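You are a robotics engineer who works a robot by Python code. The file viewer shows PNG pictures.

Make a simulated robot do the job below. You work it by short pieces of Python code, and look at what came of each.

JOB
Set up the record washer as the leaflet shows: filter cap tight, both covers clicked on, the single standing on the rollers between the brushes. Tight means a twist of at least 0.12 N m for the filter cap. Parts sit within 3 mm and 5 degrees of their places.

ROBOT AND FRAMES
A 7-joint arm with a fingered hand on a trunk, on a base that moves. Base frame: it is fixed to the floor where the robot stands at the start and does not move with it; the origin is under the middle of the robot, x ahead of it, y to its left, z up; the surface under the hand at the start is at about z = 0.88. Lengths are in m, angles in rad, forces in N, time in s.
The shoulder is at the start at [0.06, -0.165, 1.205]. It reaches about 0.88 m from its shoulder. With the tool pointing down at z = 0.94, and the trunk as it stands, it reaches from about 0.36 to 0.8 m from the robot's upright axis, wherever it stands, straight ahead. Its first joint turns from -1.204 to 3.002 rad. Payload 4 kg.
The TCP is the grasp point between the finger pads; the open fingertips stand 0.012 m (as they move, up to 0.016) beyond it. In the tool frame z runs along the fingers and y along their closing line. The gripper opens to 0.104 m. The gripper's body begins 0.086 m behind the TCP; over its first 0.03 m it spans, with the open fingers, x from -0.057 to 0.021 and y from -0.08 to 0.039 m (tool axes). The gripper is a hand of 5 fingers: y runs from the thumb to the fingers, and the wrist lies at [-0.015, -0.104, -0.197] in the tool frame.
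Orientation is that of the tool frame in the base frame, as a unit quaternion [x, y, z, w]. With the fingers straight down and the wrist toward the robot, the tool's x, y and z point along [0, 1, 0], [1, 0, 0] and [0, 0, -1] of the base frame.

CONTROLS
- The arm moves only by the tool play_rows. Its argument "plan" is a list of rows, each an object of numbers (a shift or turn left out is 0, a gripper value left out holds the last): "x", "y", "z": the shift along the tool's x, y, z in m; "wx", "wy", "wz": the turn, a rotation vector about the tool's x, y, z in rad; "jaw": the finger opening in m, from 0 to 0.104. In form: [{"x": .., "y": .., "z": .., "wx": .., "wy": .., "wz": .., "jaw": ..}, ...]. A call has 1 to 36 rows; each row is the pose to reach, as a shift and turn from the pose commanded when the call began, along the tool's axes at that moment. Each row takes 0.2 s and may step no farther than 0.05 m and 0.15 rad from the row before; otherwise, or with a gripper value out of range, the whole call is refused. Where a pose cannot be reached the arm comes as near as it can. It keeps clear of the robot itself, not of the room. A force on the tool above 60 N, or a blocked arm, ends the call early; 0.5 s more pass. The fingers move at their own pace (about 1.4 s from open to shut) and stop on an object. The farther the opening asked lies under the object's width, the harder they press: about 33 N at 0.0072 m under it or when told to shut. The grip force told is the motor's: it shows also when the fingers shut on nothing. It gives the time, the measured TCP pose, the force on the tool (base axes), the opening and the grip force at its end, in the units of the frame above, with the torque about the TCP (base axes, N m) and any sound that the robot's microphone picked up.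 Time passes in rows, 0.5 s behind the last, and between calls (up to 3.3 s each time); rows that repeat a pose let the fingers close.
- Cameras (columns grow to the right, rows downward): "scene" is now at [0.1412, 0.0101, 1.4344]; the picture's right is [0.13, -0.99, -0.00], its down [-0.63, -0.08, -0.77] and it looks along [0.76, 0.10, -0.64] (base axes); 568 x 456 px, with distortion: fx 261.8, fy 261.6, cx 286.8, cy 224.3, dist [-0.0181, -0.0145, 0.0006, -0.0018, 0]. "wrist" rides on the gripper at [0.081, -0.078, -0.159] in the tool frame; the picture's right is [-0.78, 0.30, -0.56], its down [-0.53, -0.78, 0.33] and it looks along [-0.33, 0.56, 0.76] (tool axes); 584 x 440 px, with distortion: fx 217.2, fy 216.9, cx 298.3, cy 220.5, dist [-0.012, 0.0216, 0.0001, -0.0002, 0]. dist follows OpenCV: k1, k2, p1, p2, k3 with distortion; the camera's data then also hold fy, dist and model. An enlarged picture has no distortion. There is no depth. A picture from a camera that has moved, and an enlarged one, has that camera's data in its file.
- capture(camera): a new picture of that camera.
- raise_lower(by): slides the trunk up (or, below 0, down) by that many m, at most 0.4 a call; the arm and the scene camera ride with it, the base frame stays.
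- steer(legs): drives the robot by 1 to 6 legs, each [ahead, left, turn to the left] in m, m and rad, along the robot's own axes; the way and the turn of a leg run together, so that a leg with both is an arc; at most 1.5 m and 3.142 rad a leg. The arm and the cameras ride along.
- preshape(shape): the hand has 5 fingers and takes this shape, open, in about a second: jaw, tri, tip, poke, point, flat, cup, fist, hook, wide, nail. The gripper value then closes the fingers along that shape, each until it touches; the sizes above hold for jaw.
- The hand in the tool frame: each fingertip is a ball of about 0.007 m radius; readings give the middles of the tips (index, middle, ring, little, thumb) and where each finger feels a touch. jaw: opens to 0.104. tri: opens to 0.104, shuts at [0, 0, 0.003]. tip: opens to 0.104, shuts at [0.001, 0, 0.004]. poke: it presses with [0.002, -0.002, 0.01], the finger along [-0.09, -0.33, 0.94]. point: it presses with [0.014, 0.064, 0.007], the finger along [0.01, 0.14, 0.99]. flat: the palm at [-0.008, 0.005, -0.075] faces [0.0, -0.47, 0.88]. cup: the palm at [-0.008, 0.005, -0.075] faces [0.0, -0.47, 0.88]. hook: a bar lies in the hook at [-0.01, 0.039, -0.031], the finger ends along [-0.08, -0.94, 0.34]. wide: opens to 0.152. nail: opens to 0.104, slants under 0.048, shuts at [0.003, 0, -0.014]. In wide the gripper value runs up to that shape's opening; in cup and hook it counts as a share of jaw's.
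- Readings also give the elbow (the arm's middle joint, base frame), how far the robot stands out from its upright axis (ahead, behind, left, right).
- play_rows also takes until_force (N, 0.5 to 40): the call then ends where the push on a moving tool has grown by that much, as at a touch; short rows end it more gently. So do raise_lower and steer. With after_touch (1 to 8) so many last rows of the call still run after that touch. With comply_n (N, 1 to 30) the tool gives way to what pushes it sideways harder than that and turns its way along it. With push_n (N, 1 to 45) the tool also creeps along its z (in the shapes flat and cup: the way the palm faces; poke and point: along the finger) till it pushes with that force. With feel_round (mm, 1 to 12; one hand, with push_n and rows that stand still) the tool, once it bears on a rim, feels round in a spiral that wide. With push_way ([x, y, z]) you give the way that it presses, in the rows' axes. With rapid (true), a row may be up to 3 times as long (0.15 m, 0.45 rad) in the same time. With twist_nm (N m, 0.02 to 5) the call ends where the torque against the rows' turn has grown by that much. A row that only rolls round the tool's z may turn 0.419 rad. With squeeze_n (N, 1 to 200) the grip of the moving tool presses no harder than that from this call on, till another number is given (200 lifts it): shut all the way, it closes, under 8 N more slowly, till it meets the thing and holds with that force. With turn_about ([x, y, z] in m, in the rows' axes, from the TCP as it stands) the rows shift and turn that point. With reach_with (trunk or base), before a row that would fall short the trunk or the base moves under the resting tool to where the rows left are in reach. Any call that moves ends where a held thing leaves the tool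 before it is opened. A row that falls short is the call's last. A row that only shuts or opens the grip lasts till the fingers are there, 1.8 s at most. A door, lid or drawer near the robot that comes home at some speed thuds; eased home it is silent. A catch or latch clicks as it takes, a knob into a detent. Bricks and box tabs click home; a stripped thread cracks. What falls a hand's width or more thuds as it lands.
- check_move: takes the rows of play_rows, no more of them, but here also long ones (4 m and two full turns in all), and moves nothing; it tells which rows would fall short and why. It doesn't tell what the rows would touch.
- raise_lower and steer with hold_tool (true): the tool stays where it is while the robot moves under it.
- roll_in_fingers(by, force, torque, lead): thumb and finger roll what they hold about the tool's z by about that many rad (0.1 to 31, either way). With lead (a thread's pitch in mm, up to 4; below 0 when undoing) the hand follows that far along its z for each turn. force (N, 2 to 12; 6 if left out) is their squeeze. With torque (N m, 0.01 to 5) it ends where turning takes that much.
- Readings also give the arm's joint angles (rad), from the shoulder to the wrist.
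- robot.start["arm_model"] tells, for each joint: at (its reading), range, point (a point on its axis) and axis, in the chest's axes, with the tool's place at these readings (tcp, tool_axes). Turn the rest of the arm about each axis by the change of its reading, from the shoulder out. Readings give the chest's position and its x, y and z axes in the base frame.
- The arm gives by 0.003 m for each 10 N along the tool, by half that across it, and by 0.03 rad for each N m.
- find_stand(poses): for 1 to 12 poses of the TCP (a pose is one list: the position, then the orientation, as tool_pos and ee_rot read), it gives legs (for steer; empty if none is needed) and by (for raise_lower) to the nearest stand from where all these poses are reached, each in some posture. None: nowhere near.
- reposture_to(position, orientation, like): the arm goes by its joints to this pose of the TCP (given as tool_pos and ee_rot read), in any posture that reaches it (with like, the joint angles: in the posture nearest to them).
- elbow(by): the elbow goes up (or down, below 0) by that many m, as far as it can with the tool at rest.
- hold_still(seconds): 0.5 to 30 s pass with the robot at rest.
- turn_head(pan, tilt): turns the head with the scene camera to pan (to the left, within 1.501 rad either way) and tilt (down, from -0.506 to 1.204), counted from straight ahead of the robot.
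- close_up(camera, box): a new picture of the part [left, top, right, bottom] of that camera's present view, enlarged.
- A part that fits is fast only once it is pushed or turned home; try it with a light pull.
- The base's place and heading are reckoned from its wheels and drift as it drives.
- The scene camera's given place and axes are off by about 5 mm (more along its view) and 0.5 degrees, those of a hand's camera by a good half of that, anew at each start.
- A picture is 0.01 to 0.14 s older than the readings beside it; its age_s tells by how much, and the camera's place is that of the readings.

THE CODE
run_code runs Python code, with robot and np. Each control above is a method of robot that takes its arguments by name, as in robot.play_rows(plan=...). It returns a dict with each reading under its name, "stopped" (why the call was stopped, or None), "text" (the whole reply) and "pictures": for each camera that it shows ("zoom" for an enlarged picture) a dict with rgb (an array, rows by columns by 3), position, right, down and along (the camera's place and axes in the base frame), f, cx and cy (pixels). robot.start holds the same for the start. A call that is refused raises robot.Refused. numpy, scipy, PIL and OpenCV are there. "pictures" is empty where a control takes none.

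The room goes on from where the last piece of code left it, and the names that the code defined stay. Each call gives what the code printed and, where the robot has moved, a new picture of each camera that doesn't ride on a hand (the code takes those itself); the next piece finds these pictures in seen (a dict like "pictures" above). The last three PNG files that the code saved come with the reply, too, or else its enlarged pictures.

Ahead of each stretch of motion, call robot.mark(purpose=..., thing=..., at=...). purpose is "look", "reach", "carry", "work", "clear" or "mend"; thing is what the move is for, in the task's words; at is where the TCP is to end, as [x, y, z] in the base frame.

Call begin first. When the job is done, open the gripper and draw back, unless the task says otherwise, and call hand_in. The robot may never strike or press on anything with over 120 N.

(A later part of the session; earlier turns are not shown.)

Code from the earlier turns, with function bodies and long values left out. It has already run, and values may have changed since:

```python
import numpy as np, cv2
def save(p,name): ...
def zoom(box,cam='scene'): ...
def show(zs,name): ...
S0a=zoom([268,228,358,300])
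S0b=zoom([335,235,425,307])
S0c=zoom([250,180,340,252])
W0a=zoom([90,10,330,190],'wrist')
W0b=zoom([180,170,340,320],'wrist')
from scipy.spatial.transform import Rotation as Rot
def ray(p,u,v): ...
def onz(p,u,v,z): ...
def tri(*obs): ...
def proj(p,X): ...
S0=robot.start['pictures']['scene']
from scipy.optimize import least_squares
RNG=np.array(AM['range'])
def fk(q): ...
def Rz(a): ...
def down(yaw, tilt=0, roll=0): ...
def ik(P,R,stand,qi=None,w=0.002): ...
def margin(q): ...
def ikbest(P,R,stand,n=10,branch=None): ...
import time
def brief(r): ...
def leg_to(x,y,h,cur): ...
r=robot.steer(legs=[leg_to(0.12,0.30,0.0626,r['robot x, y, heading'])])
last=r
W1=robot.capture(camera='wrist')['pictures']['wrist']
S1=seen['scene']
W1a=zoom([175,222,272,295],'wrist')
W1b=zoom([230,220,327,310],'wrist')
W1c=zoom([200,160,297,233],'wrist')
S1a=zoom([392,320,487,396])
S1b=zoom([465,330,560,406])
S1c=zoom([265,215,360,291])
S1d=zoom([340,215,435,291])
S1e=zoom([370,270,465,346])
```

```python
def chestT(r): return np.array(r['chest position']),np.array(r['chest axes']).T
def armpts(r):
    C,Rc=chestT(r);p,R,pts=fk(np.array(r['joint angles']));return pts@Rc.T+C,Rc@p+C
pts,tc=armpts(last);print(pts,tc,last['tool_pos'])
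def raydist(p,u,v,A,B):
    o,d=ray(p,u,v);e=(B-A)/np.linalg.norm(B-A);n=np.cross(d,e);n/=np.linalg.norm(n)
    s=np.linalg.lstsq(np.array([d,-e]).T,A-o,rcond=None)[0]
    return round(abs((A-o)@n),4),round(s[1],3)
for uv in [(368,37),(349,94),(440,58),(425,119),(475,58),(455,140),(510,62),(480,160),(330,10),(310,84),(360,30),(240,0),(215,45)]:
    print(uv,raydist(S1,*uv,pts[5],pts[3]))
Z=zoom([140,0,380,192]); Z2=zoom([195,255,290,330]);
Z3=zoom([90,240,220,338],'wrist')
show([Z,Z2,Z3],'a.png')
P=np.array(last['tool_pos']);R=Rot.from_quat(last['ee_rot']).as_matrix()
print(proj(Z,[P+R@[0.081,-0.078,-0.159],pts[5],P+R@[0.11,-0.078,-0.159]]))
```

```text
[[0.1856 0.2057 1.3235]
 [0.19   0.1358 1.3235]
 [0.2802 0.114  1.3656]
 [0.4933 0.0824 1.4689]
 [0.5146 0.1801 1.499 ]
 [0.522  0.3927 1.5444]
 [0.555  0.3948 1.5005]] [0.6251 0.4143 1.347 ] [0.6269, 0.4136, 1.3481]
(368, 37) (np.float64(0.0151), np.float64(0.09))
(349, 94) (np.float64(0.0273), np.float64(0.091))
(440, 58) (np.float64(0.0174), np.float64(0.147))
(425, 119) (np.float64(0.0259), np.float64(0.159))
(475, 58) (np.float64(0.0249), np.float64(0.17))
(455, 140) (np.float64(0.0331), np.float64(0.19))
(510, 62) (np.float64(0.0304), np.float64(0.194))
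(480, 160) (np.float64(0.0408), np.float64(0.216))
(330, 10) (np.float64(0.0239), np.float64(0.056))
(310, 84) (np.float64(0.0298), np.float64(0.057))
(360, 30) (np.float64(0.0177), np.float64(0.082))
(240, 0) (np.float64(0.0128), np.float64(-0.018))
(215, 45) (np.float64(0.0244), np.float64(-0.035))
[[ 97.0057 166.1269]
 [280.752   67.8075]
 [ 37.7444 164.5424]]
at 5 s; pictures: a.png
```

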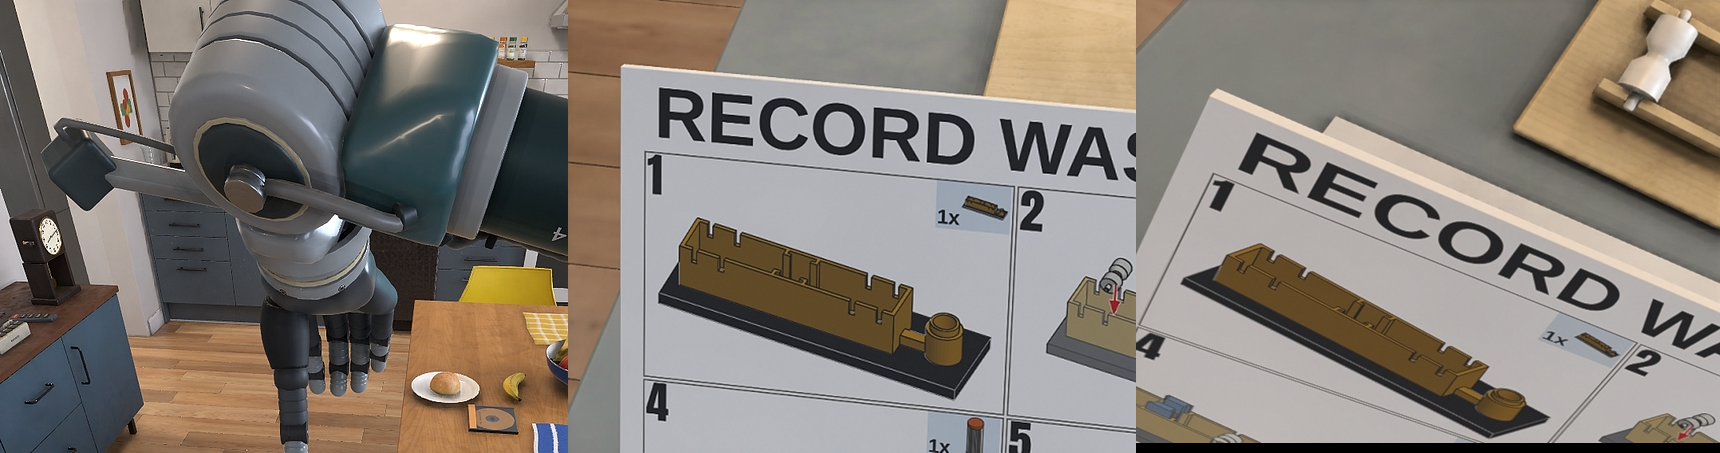

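```python
LF=np.array([[0.468,0.130,0.876],[0.433,0.545,0.876],[0.597,0.56,1.136],[0.635,0.140,1.134]])
lu=LF[1]-LF[0];LU=np.linalg.norm(lu);lu/=LU;lv=LF[3]-LF[0];lv-=lu*(lv@lu);LV=np.linalg.norm(lv);lv/=LV
def dleaf(X):
    d=np.atleast_2d(X)-LF[0];a=np.clip(d@lu,0,LU+0.005);b=np.clip(d@lv,0,LV)
    return np.linalg.norm(d-a[:,None]*lu-b[:,None]*lv,axis=1)
HS=np.array([[0.09,-0.085,-0.17,0.027],[0.045,-0.08,-0.165,0.015],[-0.015,-0.104,-0.197,0.04],[-0.015,-0.07,-0.155,0.035],[-0.015,-0.04,-0.115,0.04],[-0.03,0,-0.09,0.035],[0,0,-0.09,0.03],[0,-0.05,-0.06,0.02],[0,0.04,-0.06,0.02],[-0.04,0.04,-0.06,0.02]])
def clear(P,R,pts):
    s=np.linspace(0,1,14)[:,None]
    fa=dleaf(pts[5]+s*(pts[3]-pts[5]))-(0.032+0.02*np.clip((s[:,0]-0.4)/0.4,0,1))
    ua=dleaf(pts[3]+s*(pts[1]-pts[3]))-0.06
    h=dleaf(np.array(P)+HS[:,:3]@R.T)-HS[:,3]
    return min(fa.min(),ua.min()),h.min()
def ikc(P,R,stand,qi,ze=None):
    x,y,h,z=stand; C=np.array([x,y,z]);Rc=Rz(h)
    Pl=Rc.T@(np.array(P)-C);Rl=Rc.T@R
    def f(q):
        p,r,pts=fk(q)
        m=np.minimum(q-RNG[:,0],RNG[:,1]-q)
        c=clear(P,R,pts@Rc.T+C)[0]
        return np.r_[p-Pl,0.2*Rot.from_matrix(r@Rl.T).as_rotvec(),0.004*np.maximum(0,0.5-m),0.03*max(0,0.07-c),0.0002*(q-qi)]
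    s=least_squares(f,np.clip(qi,RNG[:,0]+.06,RNG[:,1]-.06),bounds=(RNG[:,0]+.02,RNG[:,1]-.02),max_nfev=60)
    pts=fk(s.x)[2]@Rc.T+C
    return s.x,np.linalg.norm(s.fun[:6]),pts
QA=np.array([1.4,1.0,-2.0,1.3,-2.0,0.9,-1.0]);QB=np.array([1.4,1.0,-2.0,1.3,1.3,-0.9,0.])
def occl(cam,X,pts):
    s=np.linspace(0,1,30)[:,None];L=cam+s*(np.array(X)-cam)
    A=np.vstack([pts[1]+s*(pts[3]-pts[1]),pts[3]+s*(pts[5]-pts[3])]);rad=np.r_[np.full(30,.06),np.linspace(.05,.035,30)]
    return (np.linalg.norm(L[:,None]-A[None],axis=2)-rad).min()
def report(st,T):
    print(st);cam=np.array([st[0],st[1],st[3]+0.225])+Rz(st[2])@[0.06,0,0]+0.08*np.array([.8,-.6,0])
    for n,(P,R,qi) in T.items():
        q,e,pts=ikc(P,R,st,qi); print('  %-8s'%n,'e%.4f'%e,q.round(2),pts[3].round(2),'m%.2f'%margin(q),np.round(clear(P,R,pts),3),'occl %.3f'%occl(cam,P,pts))
T={'rA+':([.726,.451,.905],down(1.63),QB),'rA+t':([.726,.451,.905],down(1.63,-0.25),QB),'rA-':([.726,.451,.905],down(-1.51,-0.3),QA),
'sL+':([.6,.04,.94],down(1.59),QB),'sR+':([.602,-.115,.94],down(1.59),QB),'sL-':([.6,.04,.94],down(-1.55,-0.3),QA),
'br':([.6,-.037,.96],down(0.015),QB),'br2':([.87,.23,.96],down(-0.28),QB),'filt':([.935,.485,.95],down(0.5),QB),'hous':([.603,-.216,.96],down(0),QB),'cap':([.874,.32,.915],down(0.3),QB),'rec':([.935,.098,1.04],down(0.06),QB)}
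for st in [(0.12,0.294,0.062,1.324),(0.13,0.4,0.062,1.37),(0.09,0.33,0.5,1.37),(0.09,0.3,0.8,1.37),(0.09,0.25,1.1,1.37)]: report(st,T)
```

```text
(0.12, 0.294, 0.062, 1.324)
  rA+      e0.0001 [ 1.33 -0.   -1.99  0.64  2.47 -0.84 -1.33] [0.51 0.17 1.24] m0.39 [-0.002  0.026] occl 0.102
  rA+t     e0.0001 [ 1.36 -0.16 -2.11  0.5   2.32 -0.95 -1.13] [0.51 0.22 1.25] m0.24 [0.012 0.018] occl 0.063
  rA-      e0.0026 [ 1.22 -0.38 -1.64  0.27 -1.99  1.5  -0.84] [0.47 0.3  1.22] m0.02 [-0.005  0.063] occl -0.023
  sL+      e0.0000 [ 1.16  1.18 -1.58  1.5   2.15 -1.02 -1.52] [ 0.34 -0.16  1.27] m0.72 [0.176 0.052] occl 0.115
  sR+      e0.0000 [ 1.16  1.22 -1.6   1.07  2.32 -1.3  -1.93] [ 0.33 -0.17  1.27] m0.54 [0.328 0.197] occl 0.100
  sL-      e0.0000 [ 1.53  1.02 -2.03  1.83 -1.95  1.38 -0.6 ] [ 0.4  -0.13  1.31] m0.53 [0.052 0.044] occl 0.062
  br       e0.0000 [ 1.36  1.48 -1.89  1.97  0.72 -0.63  1.01] [ 0.25 -0.2   1.31] m0.54 [0.202 0.107] occl 0.067
  br2      e0.0000 [ 1.51  0.25 -2.11  0.9   1.18 -0.82  1.35] [0.52 0.09 1.29] m0.46 [0.054 0.101] occl 0.025
  filt     e0.0667 [ 1.27 -0.28 -1.61  0.12  1.44 -0.47  0.03] [0.49 0.27 1.23] m0.09 [0.016 0.187] occl 0.003
  hous     e0.0000 [ 1.44  1.58 -1.97  1.51  1.64 -0.41 -0.05] [ 0.22 -0.2   1.32] m0.60 [0.361 0.256] occl 0.103
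  cap      e0.0001 [ 1.39  0.07 -2.16  0.58  1.71 -0.48  0.43] [0.52 0.15 1.25] m0.40 [0.015 0.116] occl 0.036
  rec      e0.0000 [ 1.45  0.36 -1.67  0.43  1.59 -0.77  0.11] [0.52 0.05 1.29] m0.40 [0.113 0.193] occl 0.052
(0.13, 0.4, 0.062, 1.37)
  rA+      e0.0001 [ 1.28  0.24 -2.    0.82  2.48 -0.79 -1.47] [0.52 0.2  1.27] m0.38 [0.013 0.026] occl 0.117
  rA+t     e0.0000 [ 1.37  0.13 -2.15  0.82  2.3  -0.79 -1.18] [0.53 0.23 1.29] m0.42 [0.035 0.018] occl 0.094
  rA-      e0.0000 [ 1.35 -0.02 -2.11  0.82 -1.6   1.3  -0.63] [0.52 0.28 1.29] m0.38 [0.025 0.063] occl 0.040
  sL+      e0.0000 [ 1.04  1.19 -1.57  1.19  2.3  -1.14 -1.88] [ 0.34 -0.06  1.3 ] m0.56 [0.176 0.052] occl 0.099
  sR+      e0.0033 [ 1.03  0.88 -1.54  0.14  2.37 -1.65 -2.41] [0.41 0.   1.25] m0.11 [0.225 0.197] occl 0.033
  sL-      e0.0000 [ 1.44  1.18 -2.06  1.69 -2.01  1.19 -0.82] [ 0.36 -0.06  1.34] m0.50 [0.052 0.044] occl 0.063
  br       e0.0000 [ 1.33  1.53 -1.99  1.68  1.   -0.31  0.64] [ 0.25 -0.1   1.35] m0.57 [0.202 0.107] occl 0.087
  br2      e0.0000 [ 1.43  0.45 -2.09  0.94  1.09 -0.69  1.29] [0.51 0.13 1.32] m0.48 [0.061 0.101] occl 0.027
  filt     e0.0424 [ 1.22 -0.14 -1.71  0.12  1.75 -0.47 -0.24] [0.51 0.33 1.26] m0.09 [0.036 0.187] occl 0.016
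  hous     e0.0000 [ 0.54  1.43 -1.11  1.    2.37 -0.51 -0.9 ] [ 0.26 -0.09  1.32] m0.49 [0.358 0.256] occl 0.095
  cap      e0.0000 [ 1.32  0.27 -2.14  0.66  1.78 -0.36  0.25] [0.52 0.18 1.28] m0.42 [0.029 0.116] occl 0.047
  rec      e0.0057 [ 1.36  0.37 -1.65  0.13  1.91 -0.72 -0.36] [0.52 0.16 1.3 ] m0.10 [0.101 0.193] occl 0.036
(0.09, 0.33, 0.5, 1.37)
  rA+      e0.0001 [ 1.25  0.66 -1.91  0.93  2.47 -0.69 -1.39] [0.54 0.17 1.28] m0.39 [0.021 0.026] occl 0.105
  rA+t     e0.0000 [ 1.37  0.53 -2.12  0.91  2.29 -0.72 -1.09] [0.55 0.22 1.3 ] m0.44 [0.044 0.018] occl 0.085
  rA-      e0.0000 [ 1.37  0.35 -2.11  0.87 -1.52  1.27 -0.55] [0.54 0.28 1.3 ] m0.45 [0.032 0.063] occl 0.053
  sL+      e0.0001 [ 1.28  1.6  -2.09  1.36  2.66 -0.9  -2.02] [ 0.39 -0.08  1.36] m0.20 [0.176 0.052] occl 0.045
  sR+      e0.0000 [-0.3   1.32 -0.17  0.69  2.36 -1.44 -2.22] [ 0.37 -0.08  1.28] m0.50 [0.293 0.197] occl 0.031
  sL-      e0.0000 [ 1.38  1.58 -2.07  1.8  -2.02  1.16 -0.68] [ 0.39 -0.08  1.36] m0.50 [0.052 0.044] occl 0.044
  br       e0.0000 [ 1.23  1.92 -2.08  1.81  0.43 -0.26  1.35] [ 0.29 -0.12  1.39] m0.49 [0.202 0.107] occl 0.047
  br2      e0.0000 [ 1.42  0.89 -2.07  1.07  1.01 -0.73  1.45] [0.54 0.1  1.33] m0.50 [0.068 0.101] occl 0.034
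  filt     e0.0327 [ 1.22  0.23 -1.58  0.12  1.71 -0.49 -0.16] [0.52 0.32 1.26] m0.09 [0.038 0.187] occl 0.013
  hous     e0.0000 [ 1.69  2.   -2.34  1.2   2.36 -0.39 -0.82] [ 0.26 -0.12  1.34] m0.23 [0.361 0.256] occl 0.046
  cap      e0.0000 [ 1.33  0.71 -2.12  0.83  1.49 -0.34  0.64] [0.55 0.15 1.3 ] m0.44 [0.041 0.116] occl 0.048
  rec      e0.0000 [ 1.33  0.99 -1.67  0.6   1.72 -0.65  0.05] [0.52 0.07 1.32] m0.57 [0.128 0.193] occl 0.066
(0.09, 0.3, 0.8, 1.37)
  rA+      e0.0000 [ 1.16  1.03 -1.82  1.12  2.45 -0.59 -1.34] [0.57 0.16 1.29] m0.41 [0.033 0.026] occl 0.078
  rA+t     e0.0000 [ 1.36  0.91 -2.09  1.11  2.2  -0.63 -0.97] [0.58 0.2  1.32] m0.48 [0.056 0.018] occl 0.068
  rA-      e0.0000 [ 1.38  0.72 -2.1   1.08 -1.54  1.24 -0.42] [0.58 0.27 1.31] m0.47 [0.043 0.063] occl 0.047
  sL+      e0.0000 [ 1.74  2.08 -2.37  1.43  2.37 -0.98 -1.89] [ 0.36 -0.09  1.33] m0.20 [0.176 0.052] occl 0.011
  sR+      e0.0000 [ 2.29  2.22 -2.2   0.78  1.85 -1.61 -2.12] [ 0.35 -0.07  1.24] m0.35 [0.281 0.197] occl 0.010
  sL-      e0.0000 [ 1.23  1.89 -2.06  1.87 -2.01  1.04 -0.6 ] [ 0.42 -0.07  1.39] m0.50 [0.052 0.044] occl 0.001
  br       e0.0000 [ 1.03  2.12 -2.2   1.84 -0.58 -0.27  2.52] [ 0.36 -0.09  1.44] m0.36 [0.202 0.107] occl 0.000
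  br2      e0.0000 [ 1.26  1.29 -1.86  1.24  0.89 -0.79  1.53] [0.55 0.08 1.33] m0.71 [0.071 0.101] occl 0.036
  filt     e0.0088 [ 1.19  0.52 -1.62  0.13  1.89 -0.55 -0.2 ] [0.55 0.32 1.26] m0.09 [0.045 0.187] occl 0.008
  hous     e0.0000 [-0.01  1.69 -2.07  1.22  1.73  0.91  0.94] [ 0.48 -0.02  1.4 ] m0.49 [0.279 0.256] occl -0.048
  cap      e0.0000 [ 1.3   1.09 -2.09  1.04  1.18 -0.33  0.98] [0.57 0.14 1.32] m0.47 [0.055 0.116] occl 0.048
  rec      e0.0000 [ 1.37  1.42 -1.86  0.85  1.76 -0.55  0.2 ] [0.53 0.04 1.35] m0.70 [0.15  0.193] occl 0.058
(0.09, 0.25, 1.1, 1.37)
  rA+      e0.0000 [ 0.78  1.3  -1.43  1.2   2.44 -0.54 -1.3 ] [0.58 0.15 1.3 ] m0.43 [0.039 0.026] occl 0.047
  rA+t     e0.0000 [ 1.32  1.21 -2.07  1.19  2.22 -0.57 -0.94] [0.6  0.2  1.33] m0.50 [0.064 0.018] occl 0.038
  rA-      e0.0000 [ 1.36  1.02 -2.09  1.15 -1.52  1.21 -0.36] [0.6  0.26 1.32] m0.48 [0.049 0.063] occl 0.023
  sL+      e0.0000 [ 1.63  2.38 -2.31  1.48  2.42 -0.93 -1.92] [ 0.37 -0.09  1.34] m0.18 [0.176 0.052] occl -0.017
  sR+      e0.0000 [ 1.89  2.43 -2.2   0.86  2.23 -1.44 -2.19] [ 0.37 -0.09  1.28] m0.13 [0.298 0.197] occl -0.018
  sL-      e0.0000 [ 0.91  2.04 -2.07  1.92 -1.95  0.75 -0.4 ] [ 0.49 -0.02  1.45] m0.50 [0.052 0.044] occl -0.046
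  br       e0.0001 [ 1.18  2.41 -2.43  1.88 -0.63 -0.29  2.56] [ 0.37 -0.09  1.45] m0.13 [0.202 0.107] occl -0.030
  br2      e0.0000 [ 1.34  1.57 -2.06  1.31  0.9  -0.74  1.68] [0.57 0.09 1.36] m0.51 [0.081 0.101] occl 0.021
  filt     e0.0002 [ 1.19  0.85 -2.07  0.28  2.36 -0.48 -0.12] [0.58 0.31 1.27] m0.25 [0.061 0.187] occl 0.003
  hous     e0.0000 [-0.53  1.44 -2.07  1.26  2.17  1.27  1.05] [0.54 0.04 1.32] m0.50 [0.175 0.256] occl 0.019
  cap      e0.0000 [ 1.21  1.38 -2.07  1.12  1.02 -0.29  1.23] [0.59 0.14 1.33] m0.50 [0.066 0.116] occl 0.026
  rec      e0.0000 [ 1.53  1.76 -2.07  0.96  1.71 -0.52  0.3 ] [0.54 0.03 1.36] m0.50 [0.159 0.193] occl 0.030
at 5 s; pictures: none, as the robot has not moved
```

```python
import pickle
SIZE={'scene':(568,456),'wrist':(584,440)}; F0={'scene':261.8,'wrist':217.2}
VIEWS={}
stand_id=1
def mosaic(cam,box=None,s=3.0,name=None):
    Wd,Ht=SIZE[cam]; box=box or [0,0,Wd,Ht]
    box=[max(0,box[0]),max(0,box[1]),min(Wd,box[2]),min(Ht,box[3])]
    tw,th=Wd/s,Ht/s
    nx=max(1,int(np.ceil((box[2]-box[0]-tw)/(tw*0.88)))+1);ny=max(1,int(np.ceil((box[3]-box[1]-th)/(th*0.88)))+1)
    xs=np.linspace(box[0],box[2]-tw,nx) if nx>1 else [np.clip((box[0]+box[2]-tw)/2,0,Wd-tw)]
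    ys=np.linspace(box[1],box[3]-th,ny) if ny>1 else [np.clip((box[1]+box[3]-th)/2,0,Ht-th)]
    tiles=[zoom([int(x),int(y),int(x+tw),int(y+th)],cam) for y in ys for x in xs]
    F=F0[cam]*s
    ex=np.array([[-t['cx']/t['f'],-t['cy']/t['f'],(t['rgb'].shape[1]-1-t['cx'])/t['f'],(t['rgb'].shape[0]-1-t['cy'])/t['f']] for t in tiles])
    x0,y0,x1,y1=ex[:,0].min(),ex[:,1].min(),ex[:,2].max(),ex[:,3].max()
    w,h=int((x1-x0)*F),int((y1-y0)*F);cx,cy=-x0*F,-y0*F
    acc=np.zeros((h,w,3),np.float32);wt=np.zeros((h,w),np.float32)
    for t in tiles:
        k=F/t['f'];M=np.array([[k,0,cx-k*t['cx']],[0,k,cy-k*t['cy']]])
        hh,ww=t['rgb'].shape[:2]
        m=np.minimum(np.minimum(np.arange(hh),np.arange(hh)[::-1])[:,None],np.minimum(np.arange(ww),np.arange(ww)[::-1])[None]).astype(np.float32)
        m=np.clip(m-1,0.001,30)
        mm=cv2.warpAffine(m,M,(w,h));acc+=cv2.warpAffine(t['rgb'].astype(np.float32),M,(w,h),flags=cv2.INTER_CUBIC,borderMode=cv2.BORDER_REPLICATE)*mm[...,None];wt+=mm
    p={k:tiles[0][k] for k in('position','right','down','along')}
    p.update(rgb=np.clip(acc/np.maximum(wt,1e-6)[...,None],0,255).astype(np.uint8),f=F,cx=cx,cy=cy,cam=cam,stand=stand_id,P=np.array(last['tool_pos']),R=Rot.from_quat(last['ee_rot']).as_matrix(),read={k:v for k,v in last.items() if k!='pictures'})
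    if name: VIEWS[name]=p
    return p
t=time.time()
m=mosaic('wrist',[0,60,440,440],4,'w1'); print(time.time()-t,m['rgb'].shape); save(m,'a.png')
m=mosaic('scene',[150,100,568,456],4,'s1'); print(time.time()-t,m['rgb'].shape); save(m,'b.png')
```

```text
24.330400943756104 (1519, 1724, 3)
50.5781147480011 (1664, 1940, 3)
at 5 s; pictures: a.png, b.png
```

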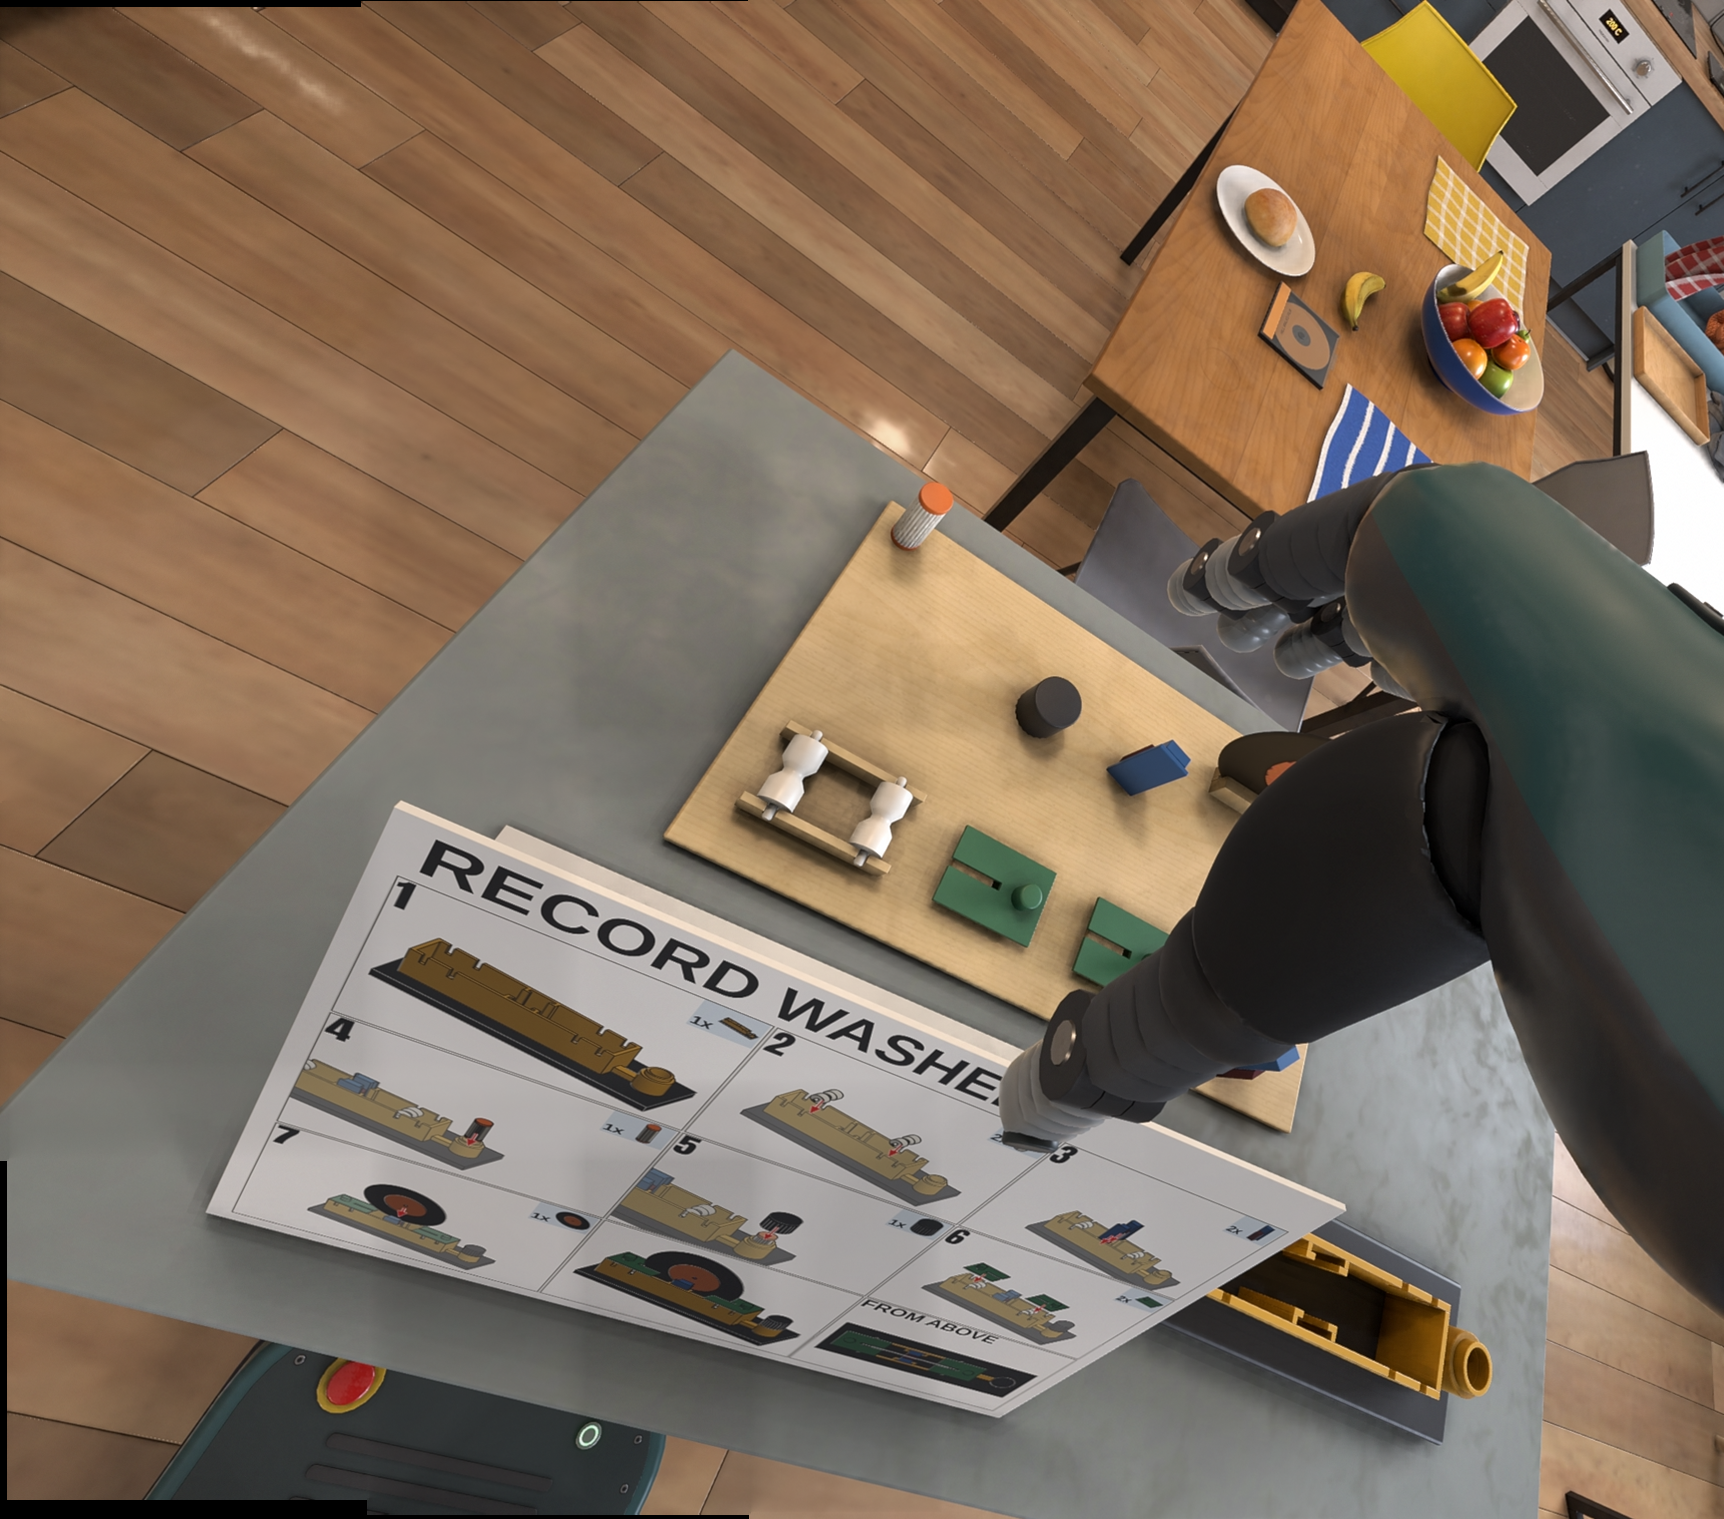

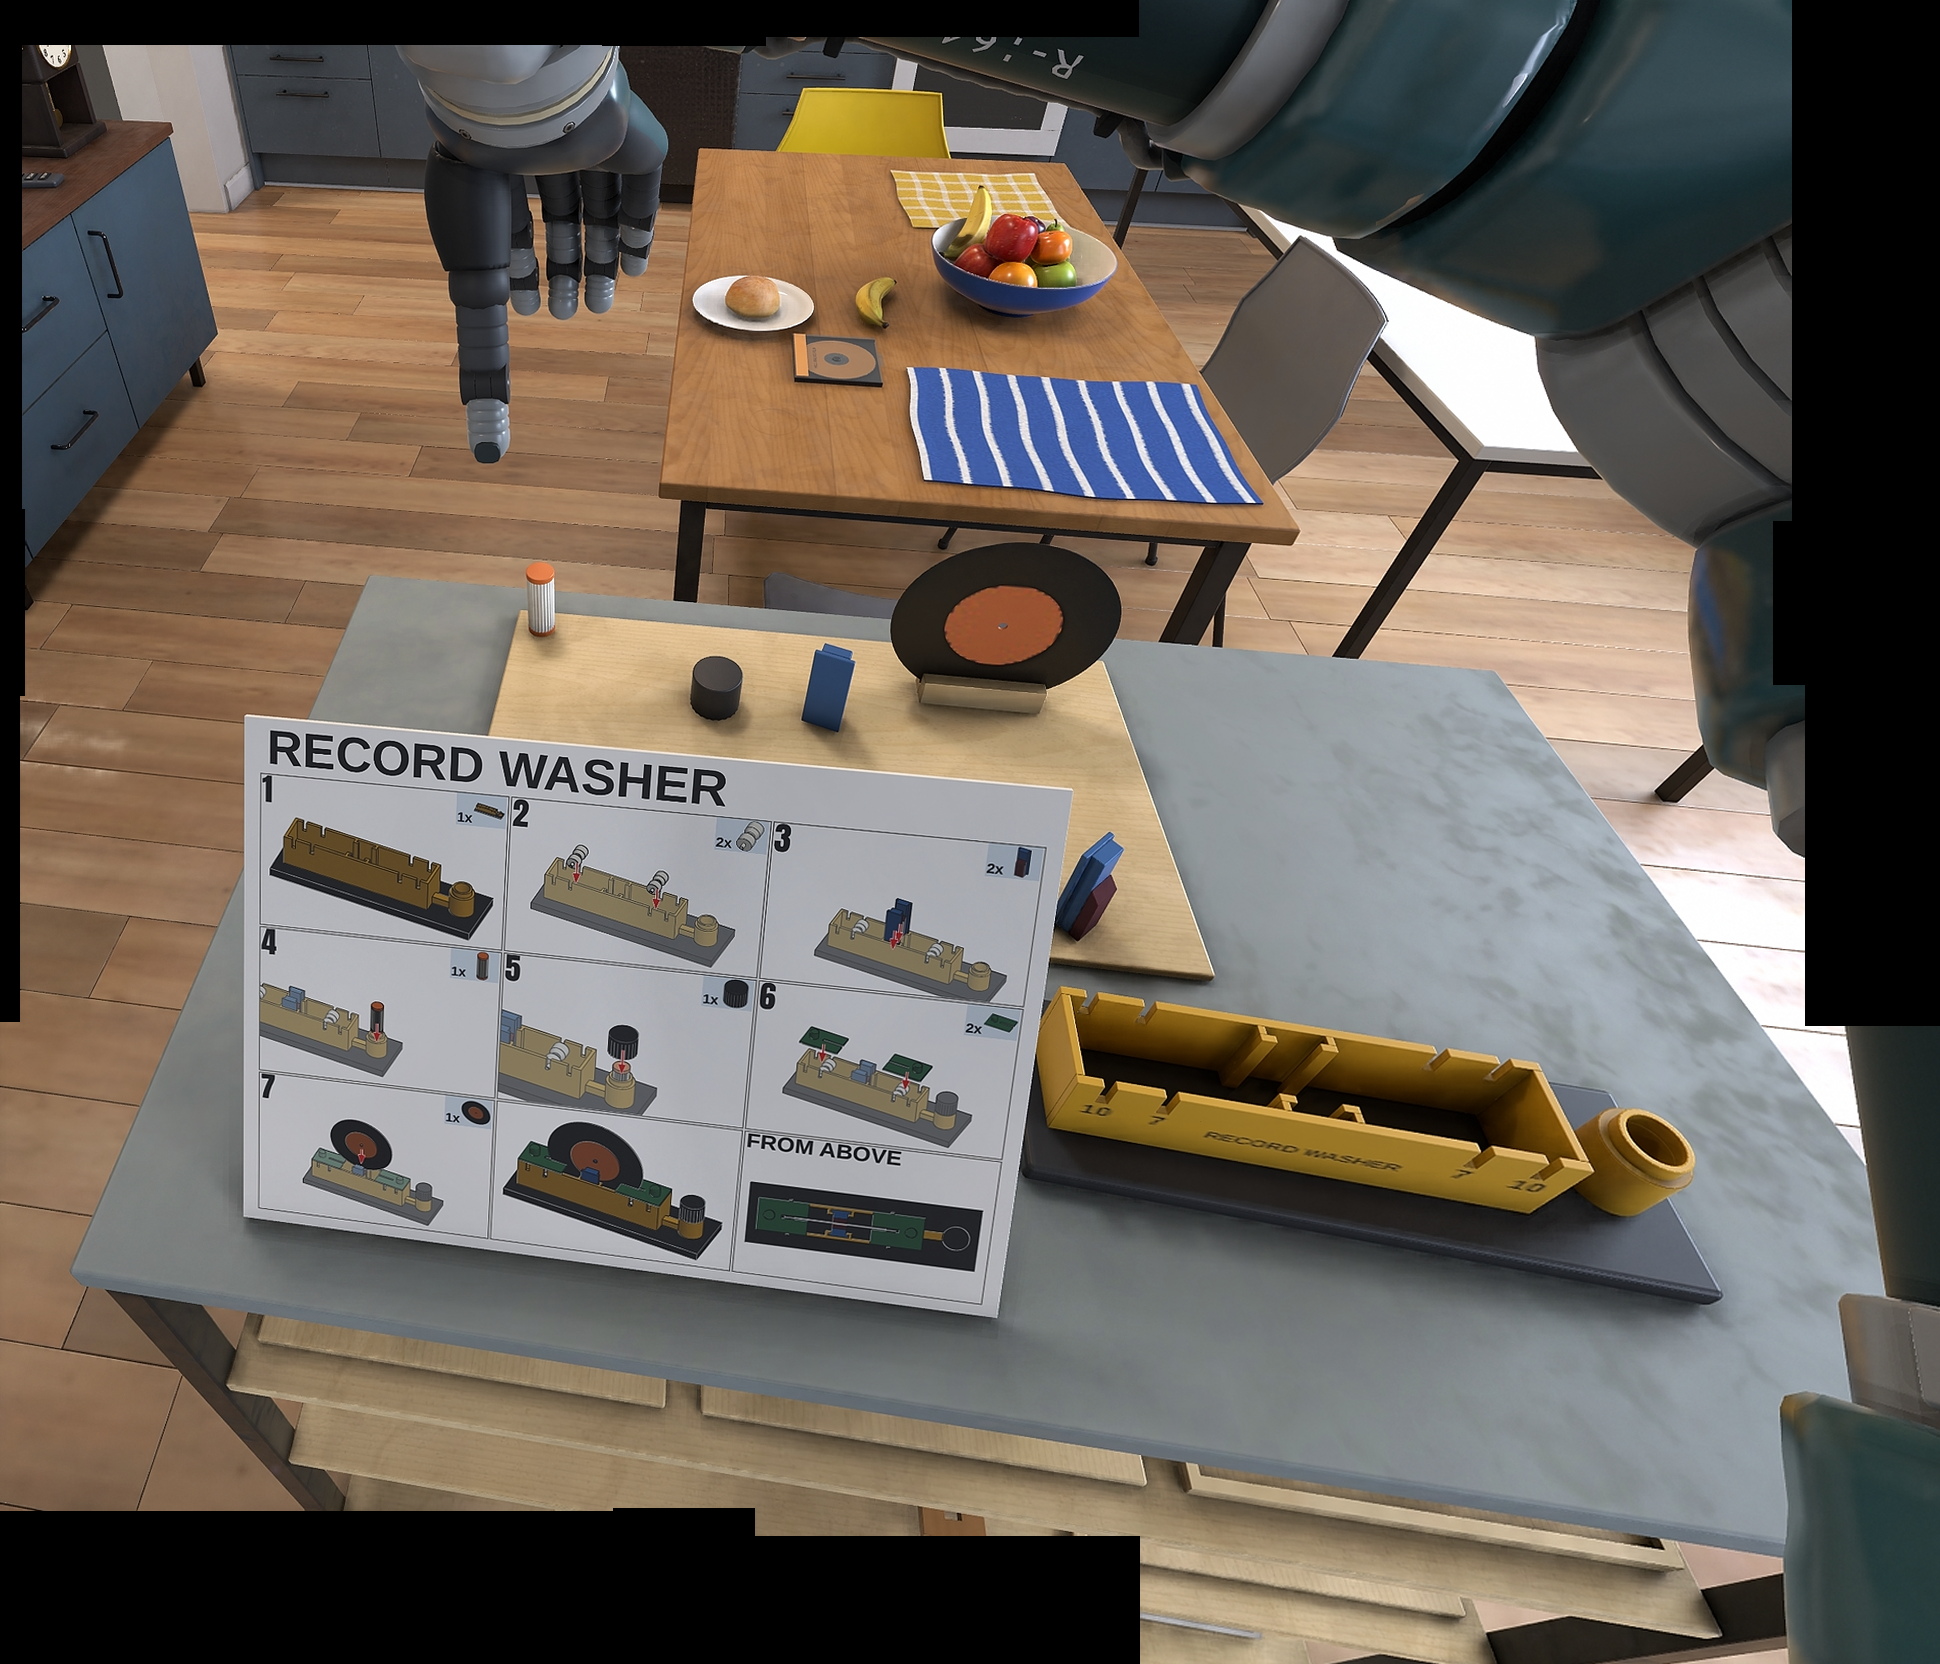

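```python
s1=VIEWS['s1'];w1=VIEWS['w1']
print('edge',onz(s1,72,1270,0.872),onz(s1,1000,1415,0.872),onz(s1,1780,1540,0.872),onz(w1,8,1280,0.872),onz(w1,1100,1512,0.872))
print('leaf',tri((s1,245,716),(w1,396,808)),tri((s1,1072,791),(w1,1346,1211)),tri((s1,244,1216),(w1,206,1212)),tri((s1,998,1316),(w1,999,1416)))
robot.mark(purpose='reach',thing='first roller',at=[0.627,0.414,1.348])
r=robot.steer(legs=[leg_to(0.085,0.40,0.55,last['robot x, y, heading'])],hold_tool=True); brief(r)
r=robot.raise_lower(by=0.085,hold_tool=True); brief(r)
r=robot.turn_head(pan=-0.95,tilt=0.85); brief(r)
r=robot.preshape(shape='tip'); print(r['text'])
last=r; stand_id=2
save(robot.capture(camera='wrist')['pictures']['wrist'],'a.png')
```

```text
edge [0.393  0.6305 0.872 ] [0.4274 0.1304 0.872 ] [ 0.4509 -0.2284  0.872 ] [0.3897 0.591  0.872 ] [0.4372 0.0259 0.872 ]
leaf (array([0.5827, 0.5596, 1.1374]), [0.002, 0.002]) (array([0.6105, 0.1442, 1.1485]), [0.0032, 0.0032]) (array([0.4326, 0.5468, 0.8826]), [0.0026, 0.0026]) (array([0.4652, 0.1319, 0.8913]), [0.0004, 0.0004])
stop: None | t 9.3 pos [0.6266, 0.4135, 1.347] rot [0.685, 0.728, 0.0, -0.004] F [-0.1, 0.1, -0.8] T [-0.02, 0.01, -0.03] gap 0.1038 grip 0.1
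   q [2.054, 1.145, -1.407, 2.023, -1.766, 1.869, -1.897] elbow [0.4949, 0.1065, 1.403] base [0.084, 0.4019, 0.553] chest [0.087, 0.3997, 1.3258]
stop: None | t 11.2 pos [0.626, 0.4154, 1.3444] rot [0.685, 0.728, 0.0, -0.003] F [0.6, -0.5, 0.5] T [0.02, -0.01, 0.02] gap 0.1038 grip 0.1
   q [1.916, 1.236, -1.494, 2.173, -1.888, 1.723, -1.805] elbow [0.4907, 0.0893, 1.4561] base [0.084, 0.4019, 0.553] chest [0.0883, 0.3991, 1.4094]
stop: None | t 12.9 pos [0.6262, 0.4141, 1.3454] rot [0.685, 0.728, 0.0, -0.003] F [0.4, 0.2, -0.1] T [-0.03, -0.05, 0.01] gap 0.1038 grip 0.1
   q [1.918, 1.236, -1.491, 2.171, -1.887, 1.724, -1.805] elbow [0.4907, 0.0893, 1.4561] base [0.084, 0.4019, 0.553] chest [0.0884, 0.399, 1.4093]
t: 13.8
tool_pos: [0.6261, 0.414, 1.3455]
ee_rot: [0.685, 0.728, 0.0, -0.003]
wrist_force: [-0.8, 0.4, 0.3]
wrist_torque: [-0.02, 0.02, -0.02]
finger_gap: 0.0975
finger_force: 0.1
shape: tip
fingertips: [[-0.001, 0.0579, 0.0021], [-0.0094, -0.0028, -0.043], [-0.0245, -0.0079, -0.0504], [-0.0375, -0.0082, -0.0564], [-0.0001, -0.0588, 0.0016]]
joint angles: [1.918, 1.236, -1.491, 2.171, -1.887, 1.724, -1.805]
elbow: [0.4907, 0.0893, 1.4561]
trunk travel left (down, up): [-0.906, 0.004]
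robot x, y, heading: [0.084, 0.4019, 0.553]
stands out: [0.531, 0.24, 0.24, 0.553]
chest position: [0.0883, 0.399, 1.4093]
chest axes: [[0.8516, 0.5241, -0.0017], [-0.5241, 0.8516, 0.0034], [0.0033, -0.002, 1.0]]
head pan, tilt: [-0.948, 0.85]
at 14 s; pictures: scene, a.png
```

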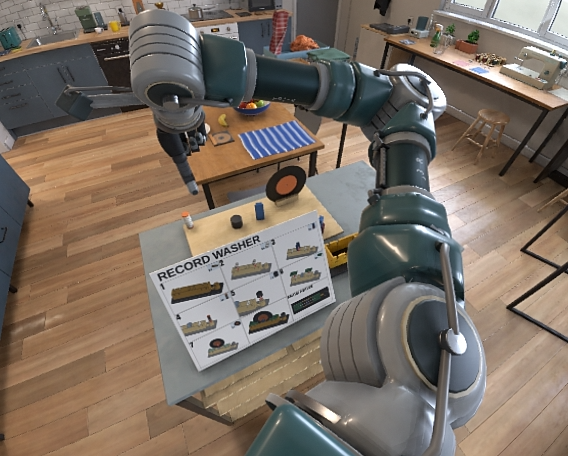

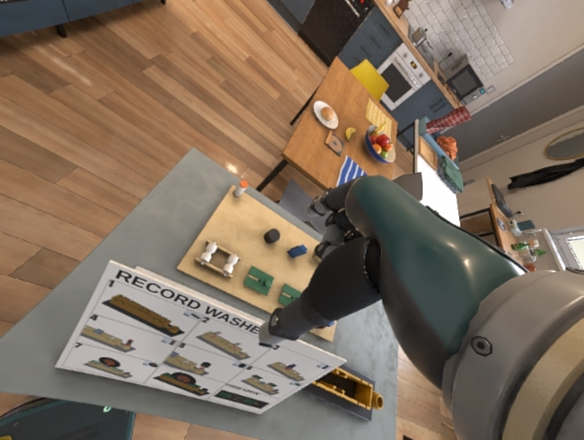

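```python
from scipy.spatial.transform import Slerp
from scipy.interpolate import PchipInterpolator
LF=np.array([[0.466,0.130,0.880],[0.433,0.546,0.880],[0.592,0.56,1.143],[0.625,0.142,1.143]])
lu=LF[1]-LF[0];LU=np.linalg.norm(lu);lu/=LU;lv=LF[3]-LF[0];lv-=lu*(lv@lu);LV=np.linalg.norm(lv);lv/=LV
def pose(r=None):
    r=r or last
    return np.array(r['tool_pos']),Rot.from_quat(r['ee_rot']).as_matrix()
def ypr(R):
    # inverse of down(yaw,tilt,roll)
    M=np.array([[0,1,0],[1,0,0],[0,0,-1.]]).T
    a=Rot.from_matrix(M.T@R).as_euler('ZXY'); return np.array([-a[0],-a[1],a[2]])
def rows_of(poses,ref=None):
    P0,Rr=ref or pose(); rows=[]
    for P,R,j in poses:
        d=Rr.T@(np.array(P)-P0);w=Rot.from_matrix(Rr.T@R).as_rotvec()
        row=dict(x=d[0],y=d[1],z=d[2],wx=w[0],wy=w[1],wz=w[2])
        if j is not None: row['jaw']=j
        rows.append({k:round(float(v),5) for k,v in row.items()})
    return rows
def path(wps,ref=None,v=0.04,w=0.13,jaw=None,jaw_at=0.0,ease=True,nmin=1):
    # wps: list of (P,(yaw,tilt,roll)); smooth curve from the present pose
    P0,Rr=ref or pose(); a0=ypr(Rr)
    a0[0]+=2*np.pi*np.round((wps[0][1][0]-a0[0])/(2*np.pi)) if abs(wps[0][1][0]-a0[0])>np.pi+0.5 else 0
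    X=np.array([np.r_[P0,a0]]+[np.r_[p,a] for p,a in wps])
    d=np.maximum(np.linalg.norm(np.diff(X[:,:3],axis=0),axis=1)/v,np.linalg.norm(np.diff(X[:,3:],axis=0),axis=1)/w)+1e-6
    s=np.r_[0,np.cumsum(d)];f=PchipInterpolator(s,X);u=np.linspace(0,s[-1],600);Y=f(u)
    c=np.r_[0,np.cumsum(np.maximum(np.linalg.norm(np.diff(Y[:,:3],axis=0),axis=1)/v,np.linalg.norm(np.diff(Y[:,3:],axis=0),axis=1)/w)+1e-9)]
    L=c[-1];n=nmin
    while True:
        k=np.arange(1,n+1);sp=np.minimum(1,np.minimum(k/2.0,(n+1-k)/3.0)) if ease else np.ones(n)
        if sp.sum()>=L: break
        n+=1
    cs=np.cumsum(sp)/sp.sum()*L
    Z=f(np.interp(cs,c,u))
    return [(z[:3],down(*z[3:]),jaw if (jaw is not None and (i+1)/n>=jaw_at) else None) for i,z in enumerate(Z)]
def stand_now(r=None):
    r=r or last;C=r['chest position'];return (C[0],C[1],r['robot x, y, heading'][2],C[2])
def sim(poses,every=2):
    q=np.array(last['joint angles']);st=stand_now()
    for i,(P,R,j) in enumerate(poses):
        q,e,pts=ik(P,R,st,q,w=0.0005)
        if i%every==0 or i==len(poses)-1: print(i,np.round(P,3),'e%.4f'%e,q.round(2),pts[3].round(2),'m%.2f'%margin(q),np.round(clear(P,R,pts),3))
def status(r=None):
    r=r or last;P,R=pose(r);pts,tc=armpts(r)
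    print('stop:',r.get('stopped'),'| t',r['t'],'P',P,'ypr',ypr(R).round(3),'F',r['wrist_force'],'T',r['wrist_torque'],'gap',r['finger_gap'],'grip',r['finger_force'])
    print('   q',r['joint angles'],'elbow',r['elbow'],'chest z',r['chest position'][2],'clear',np.round(clear(P,R,pts),3))
    extra=[l for l in r['text'].split('\n') if not any(l.startswith(k) for k in('t:','tool_pos','ee_rot','wrist_force','wrist_torque','finger_gap','finger_force','shape','joint angles','elbow','trunk travel','robot x','stands out','chest','head pan','fingertips'))]
    if extra: print('   ',extra)
def play(poses,ref=None,**kw):
    global last
    r=robot.play_rows(plan=rows_of(poses,ref),**kw); last=r; status(r); return r
print(ypr(down(0.7,-0.3,0.1)),ypr(pose()[1]),seen['scene']['position'])
pl=path([([0.745,0.39,1.10],(-1.51,-0.3,0))],jaw=0.045)
print(len(pl));sim(pl)
print(robot.check_move(plan=rows_of(pl))['text'])
pl2=pl+path([([0.73,0.386,0.905],(-1.51,-0.3,0))],ref=pl[-1][:2]);sim(pl2[len(pl):])
print(robot.check_move(plan=rows_of(pl2))['text'])
```

```text
[ 0.7 -0.3  0.1] [ 0.0609 -0.0041  0.0044] [0.2055 0.3942 1.6251]
14
0 [0.631 0.413 1.336] e0.0000 [ 1.89  1.23 -1.51  2.15 -1.91  1.73 -1.75] [0.49 0.09 1.45] m0.28 [0.281 0.234]
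2 [0.65  0.409 1.296] e0.0000 [ 1.82  1.18 -1.57  2.08 -1.96  1.78 -1.53] [0.51 0.1  1.45] m0.23 [0.269 0.196]
4 [0.669 0.405 1.257] e0.0000 [ 1.74  1.13 -1.61  1.97 -1.97  1.8  -1.32] [0.52 0.12 1.44] m0.20 [0.255 0.162]
6 [0.688 0.402 1.218] e0.0000 [ 1.67  1.08 -1.64  1.85 -1.96  1.8  -1.12] [0.53 0.13 1.43] m0.20 [0.24  0.133]
8 [0.707 0.398 1.179] e0.0000 [ 1.59  1.04 -1.65  1.71 -1.92  1.78 -0.94] [0.53 0.15 1.41] m0.23 [0.221 0.105]
10 [0.726 0.394 1.139] e0.0000 [ 1.51  0.99 -1.65  1.55 -1.87  1.73 -0.77] [0.54 0.16 1.4 ] m0.28 [0.196 0.084]
12 [0.742 0.391 1.107] e0.0000 [ 1.44  0.96 -1.64  1.42 -1.83  1.68 -0.64] [0.54 0.17 1.38] m0.33 [0.175 0.078]
13 [0.745 0.39  1.1  ] e0.0000 [ 1.43  0.95 -1.63  1.39 -1.82  1.67 -0.62] [0.54 0.18 1.38] m0.34 [0.17  0.078]
every row is in reach
fingertips at the last pose, as now bent (base frame): [[0.747, 0.336, 1.082], [0.735, 0.381, 1.148], [0.719, 0.38, 1.156], [0.707, 0.378, 1.163], [0.74, 0.449, 1.117]]
0 [0.744 0.39  1.082] e0.0000 [ 1.4   0.94 -1.63  1.38 -1.83  1.64 -0.61] [0.54 0.18 1.37] m0.37 [0.158 0.075]
2 [0.738 0.388 1.011] e0.0000 [ 1.28  0.9  -1.67  1.31 -1.87  1.5  -0.59] [0.54 0.19 1.34] m0.51 [0.103 0.077]
4 [0.733 0.387 0.94 ] e0.0000 [ 1.17  0.82 -1.69  1.19 -1.9   1.36 -0.59] [0.54 0.21 1.31] m0.64 [0.051 0.074]
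6 [0.73  0.386 0.905] e0.0000 [ 1.11  0.77 -1.7   1.1  -1.91  1.3  -0.6 ] [0.53 0.22 1.29] m0.71 [0.026 0.071]
every row is in reach
fingertips at the last pose, as now bent (base frame): [[0.732, 0.332, 0.887], [0.72, 0.376, 0.953], [0.704, 0.376, 0.961], [0.692, 0.374, 0.968], [0.725, 0.445, 0.922]]
at 17 s; pictures: scene
```

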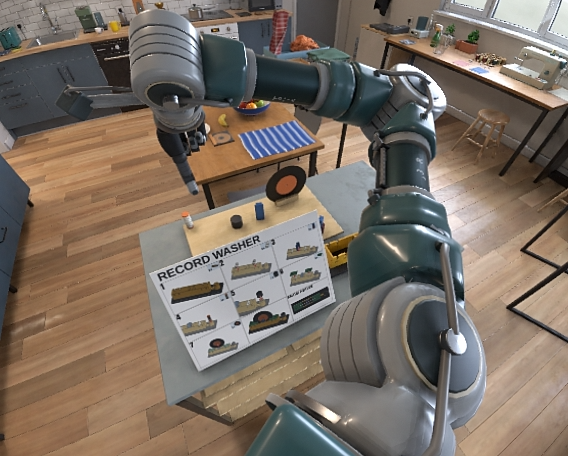

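```python
mosaic('wrist',[40,140,400,420],4,'w2'); mosaic('scene',[140,110,380,380],4,'s2')
robot.mark(purpose='reach',thing='first roller',at=[0.73,0.386,0.905])
r=play(pl); print(r['fingertips'])
m=mosaic('wrist',None,3,'w3'); save(m,'a.png')
```

```text
stop: None | t 27.7 P [0.7434 0.3925 1.1   ] ypr [-1.512 -0.301  0.003] F [-0.4, -0.1, 0.4] T [0.0, 0.0, -0.01] gap 0.045 grip 0.0
   q [1.415, 0.958, -1.602, 1.419, -1.838, 1.682, -0.606] elbow [0.5384, 0.1771, 1.378] chest z 1.4123 clear [0.171 0.077]
    ["joints allow a turn about the tool's z of: [3.84, -1.92]"]
[[-0.0003, 0.0281, 0.0039], [-0.009, -0.0046, -0.0467], [-0.0248, -0.0069, -0.0568], [-0.0363, -0.0078, -0.0619], [0.0, -0.0301, 0.0024]]
at 28 s; pictures: scene, a.png
```

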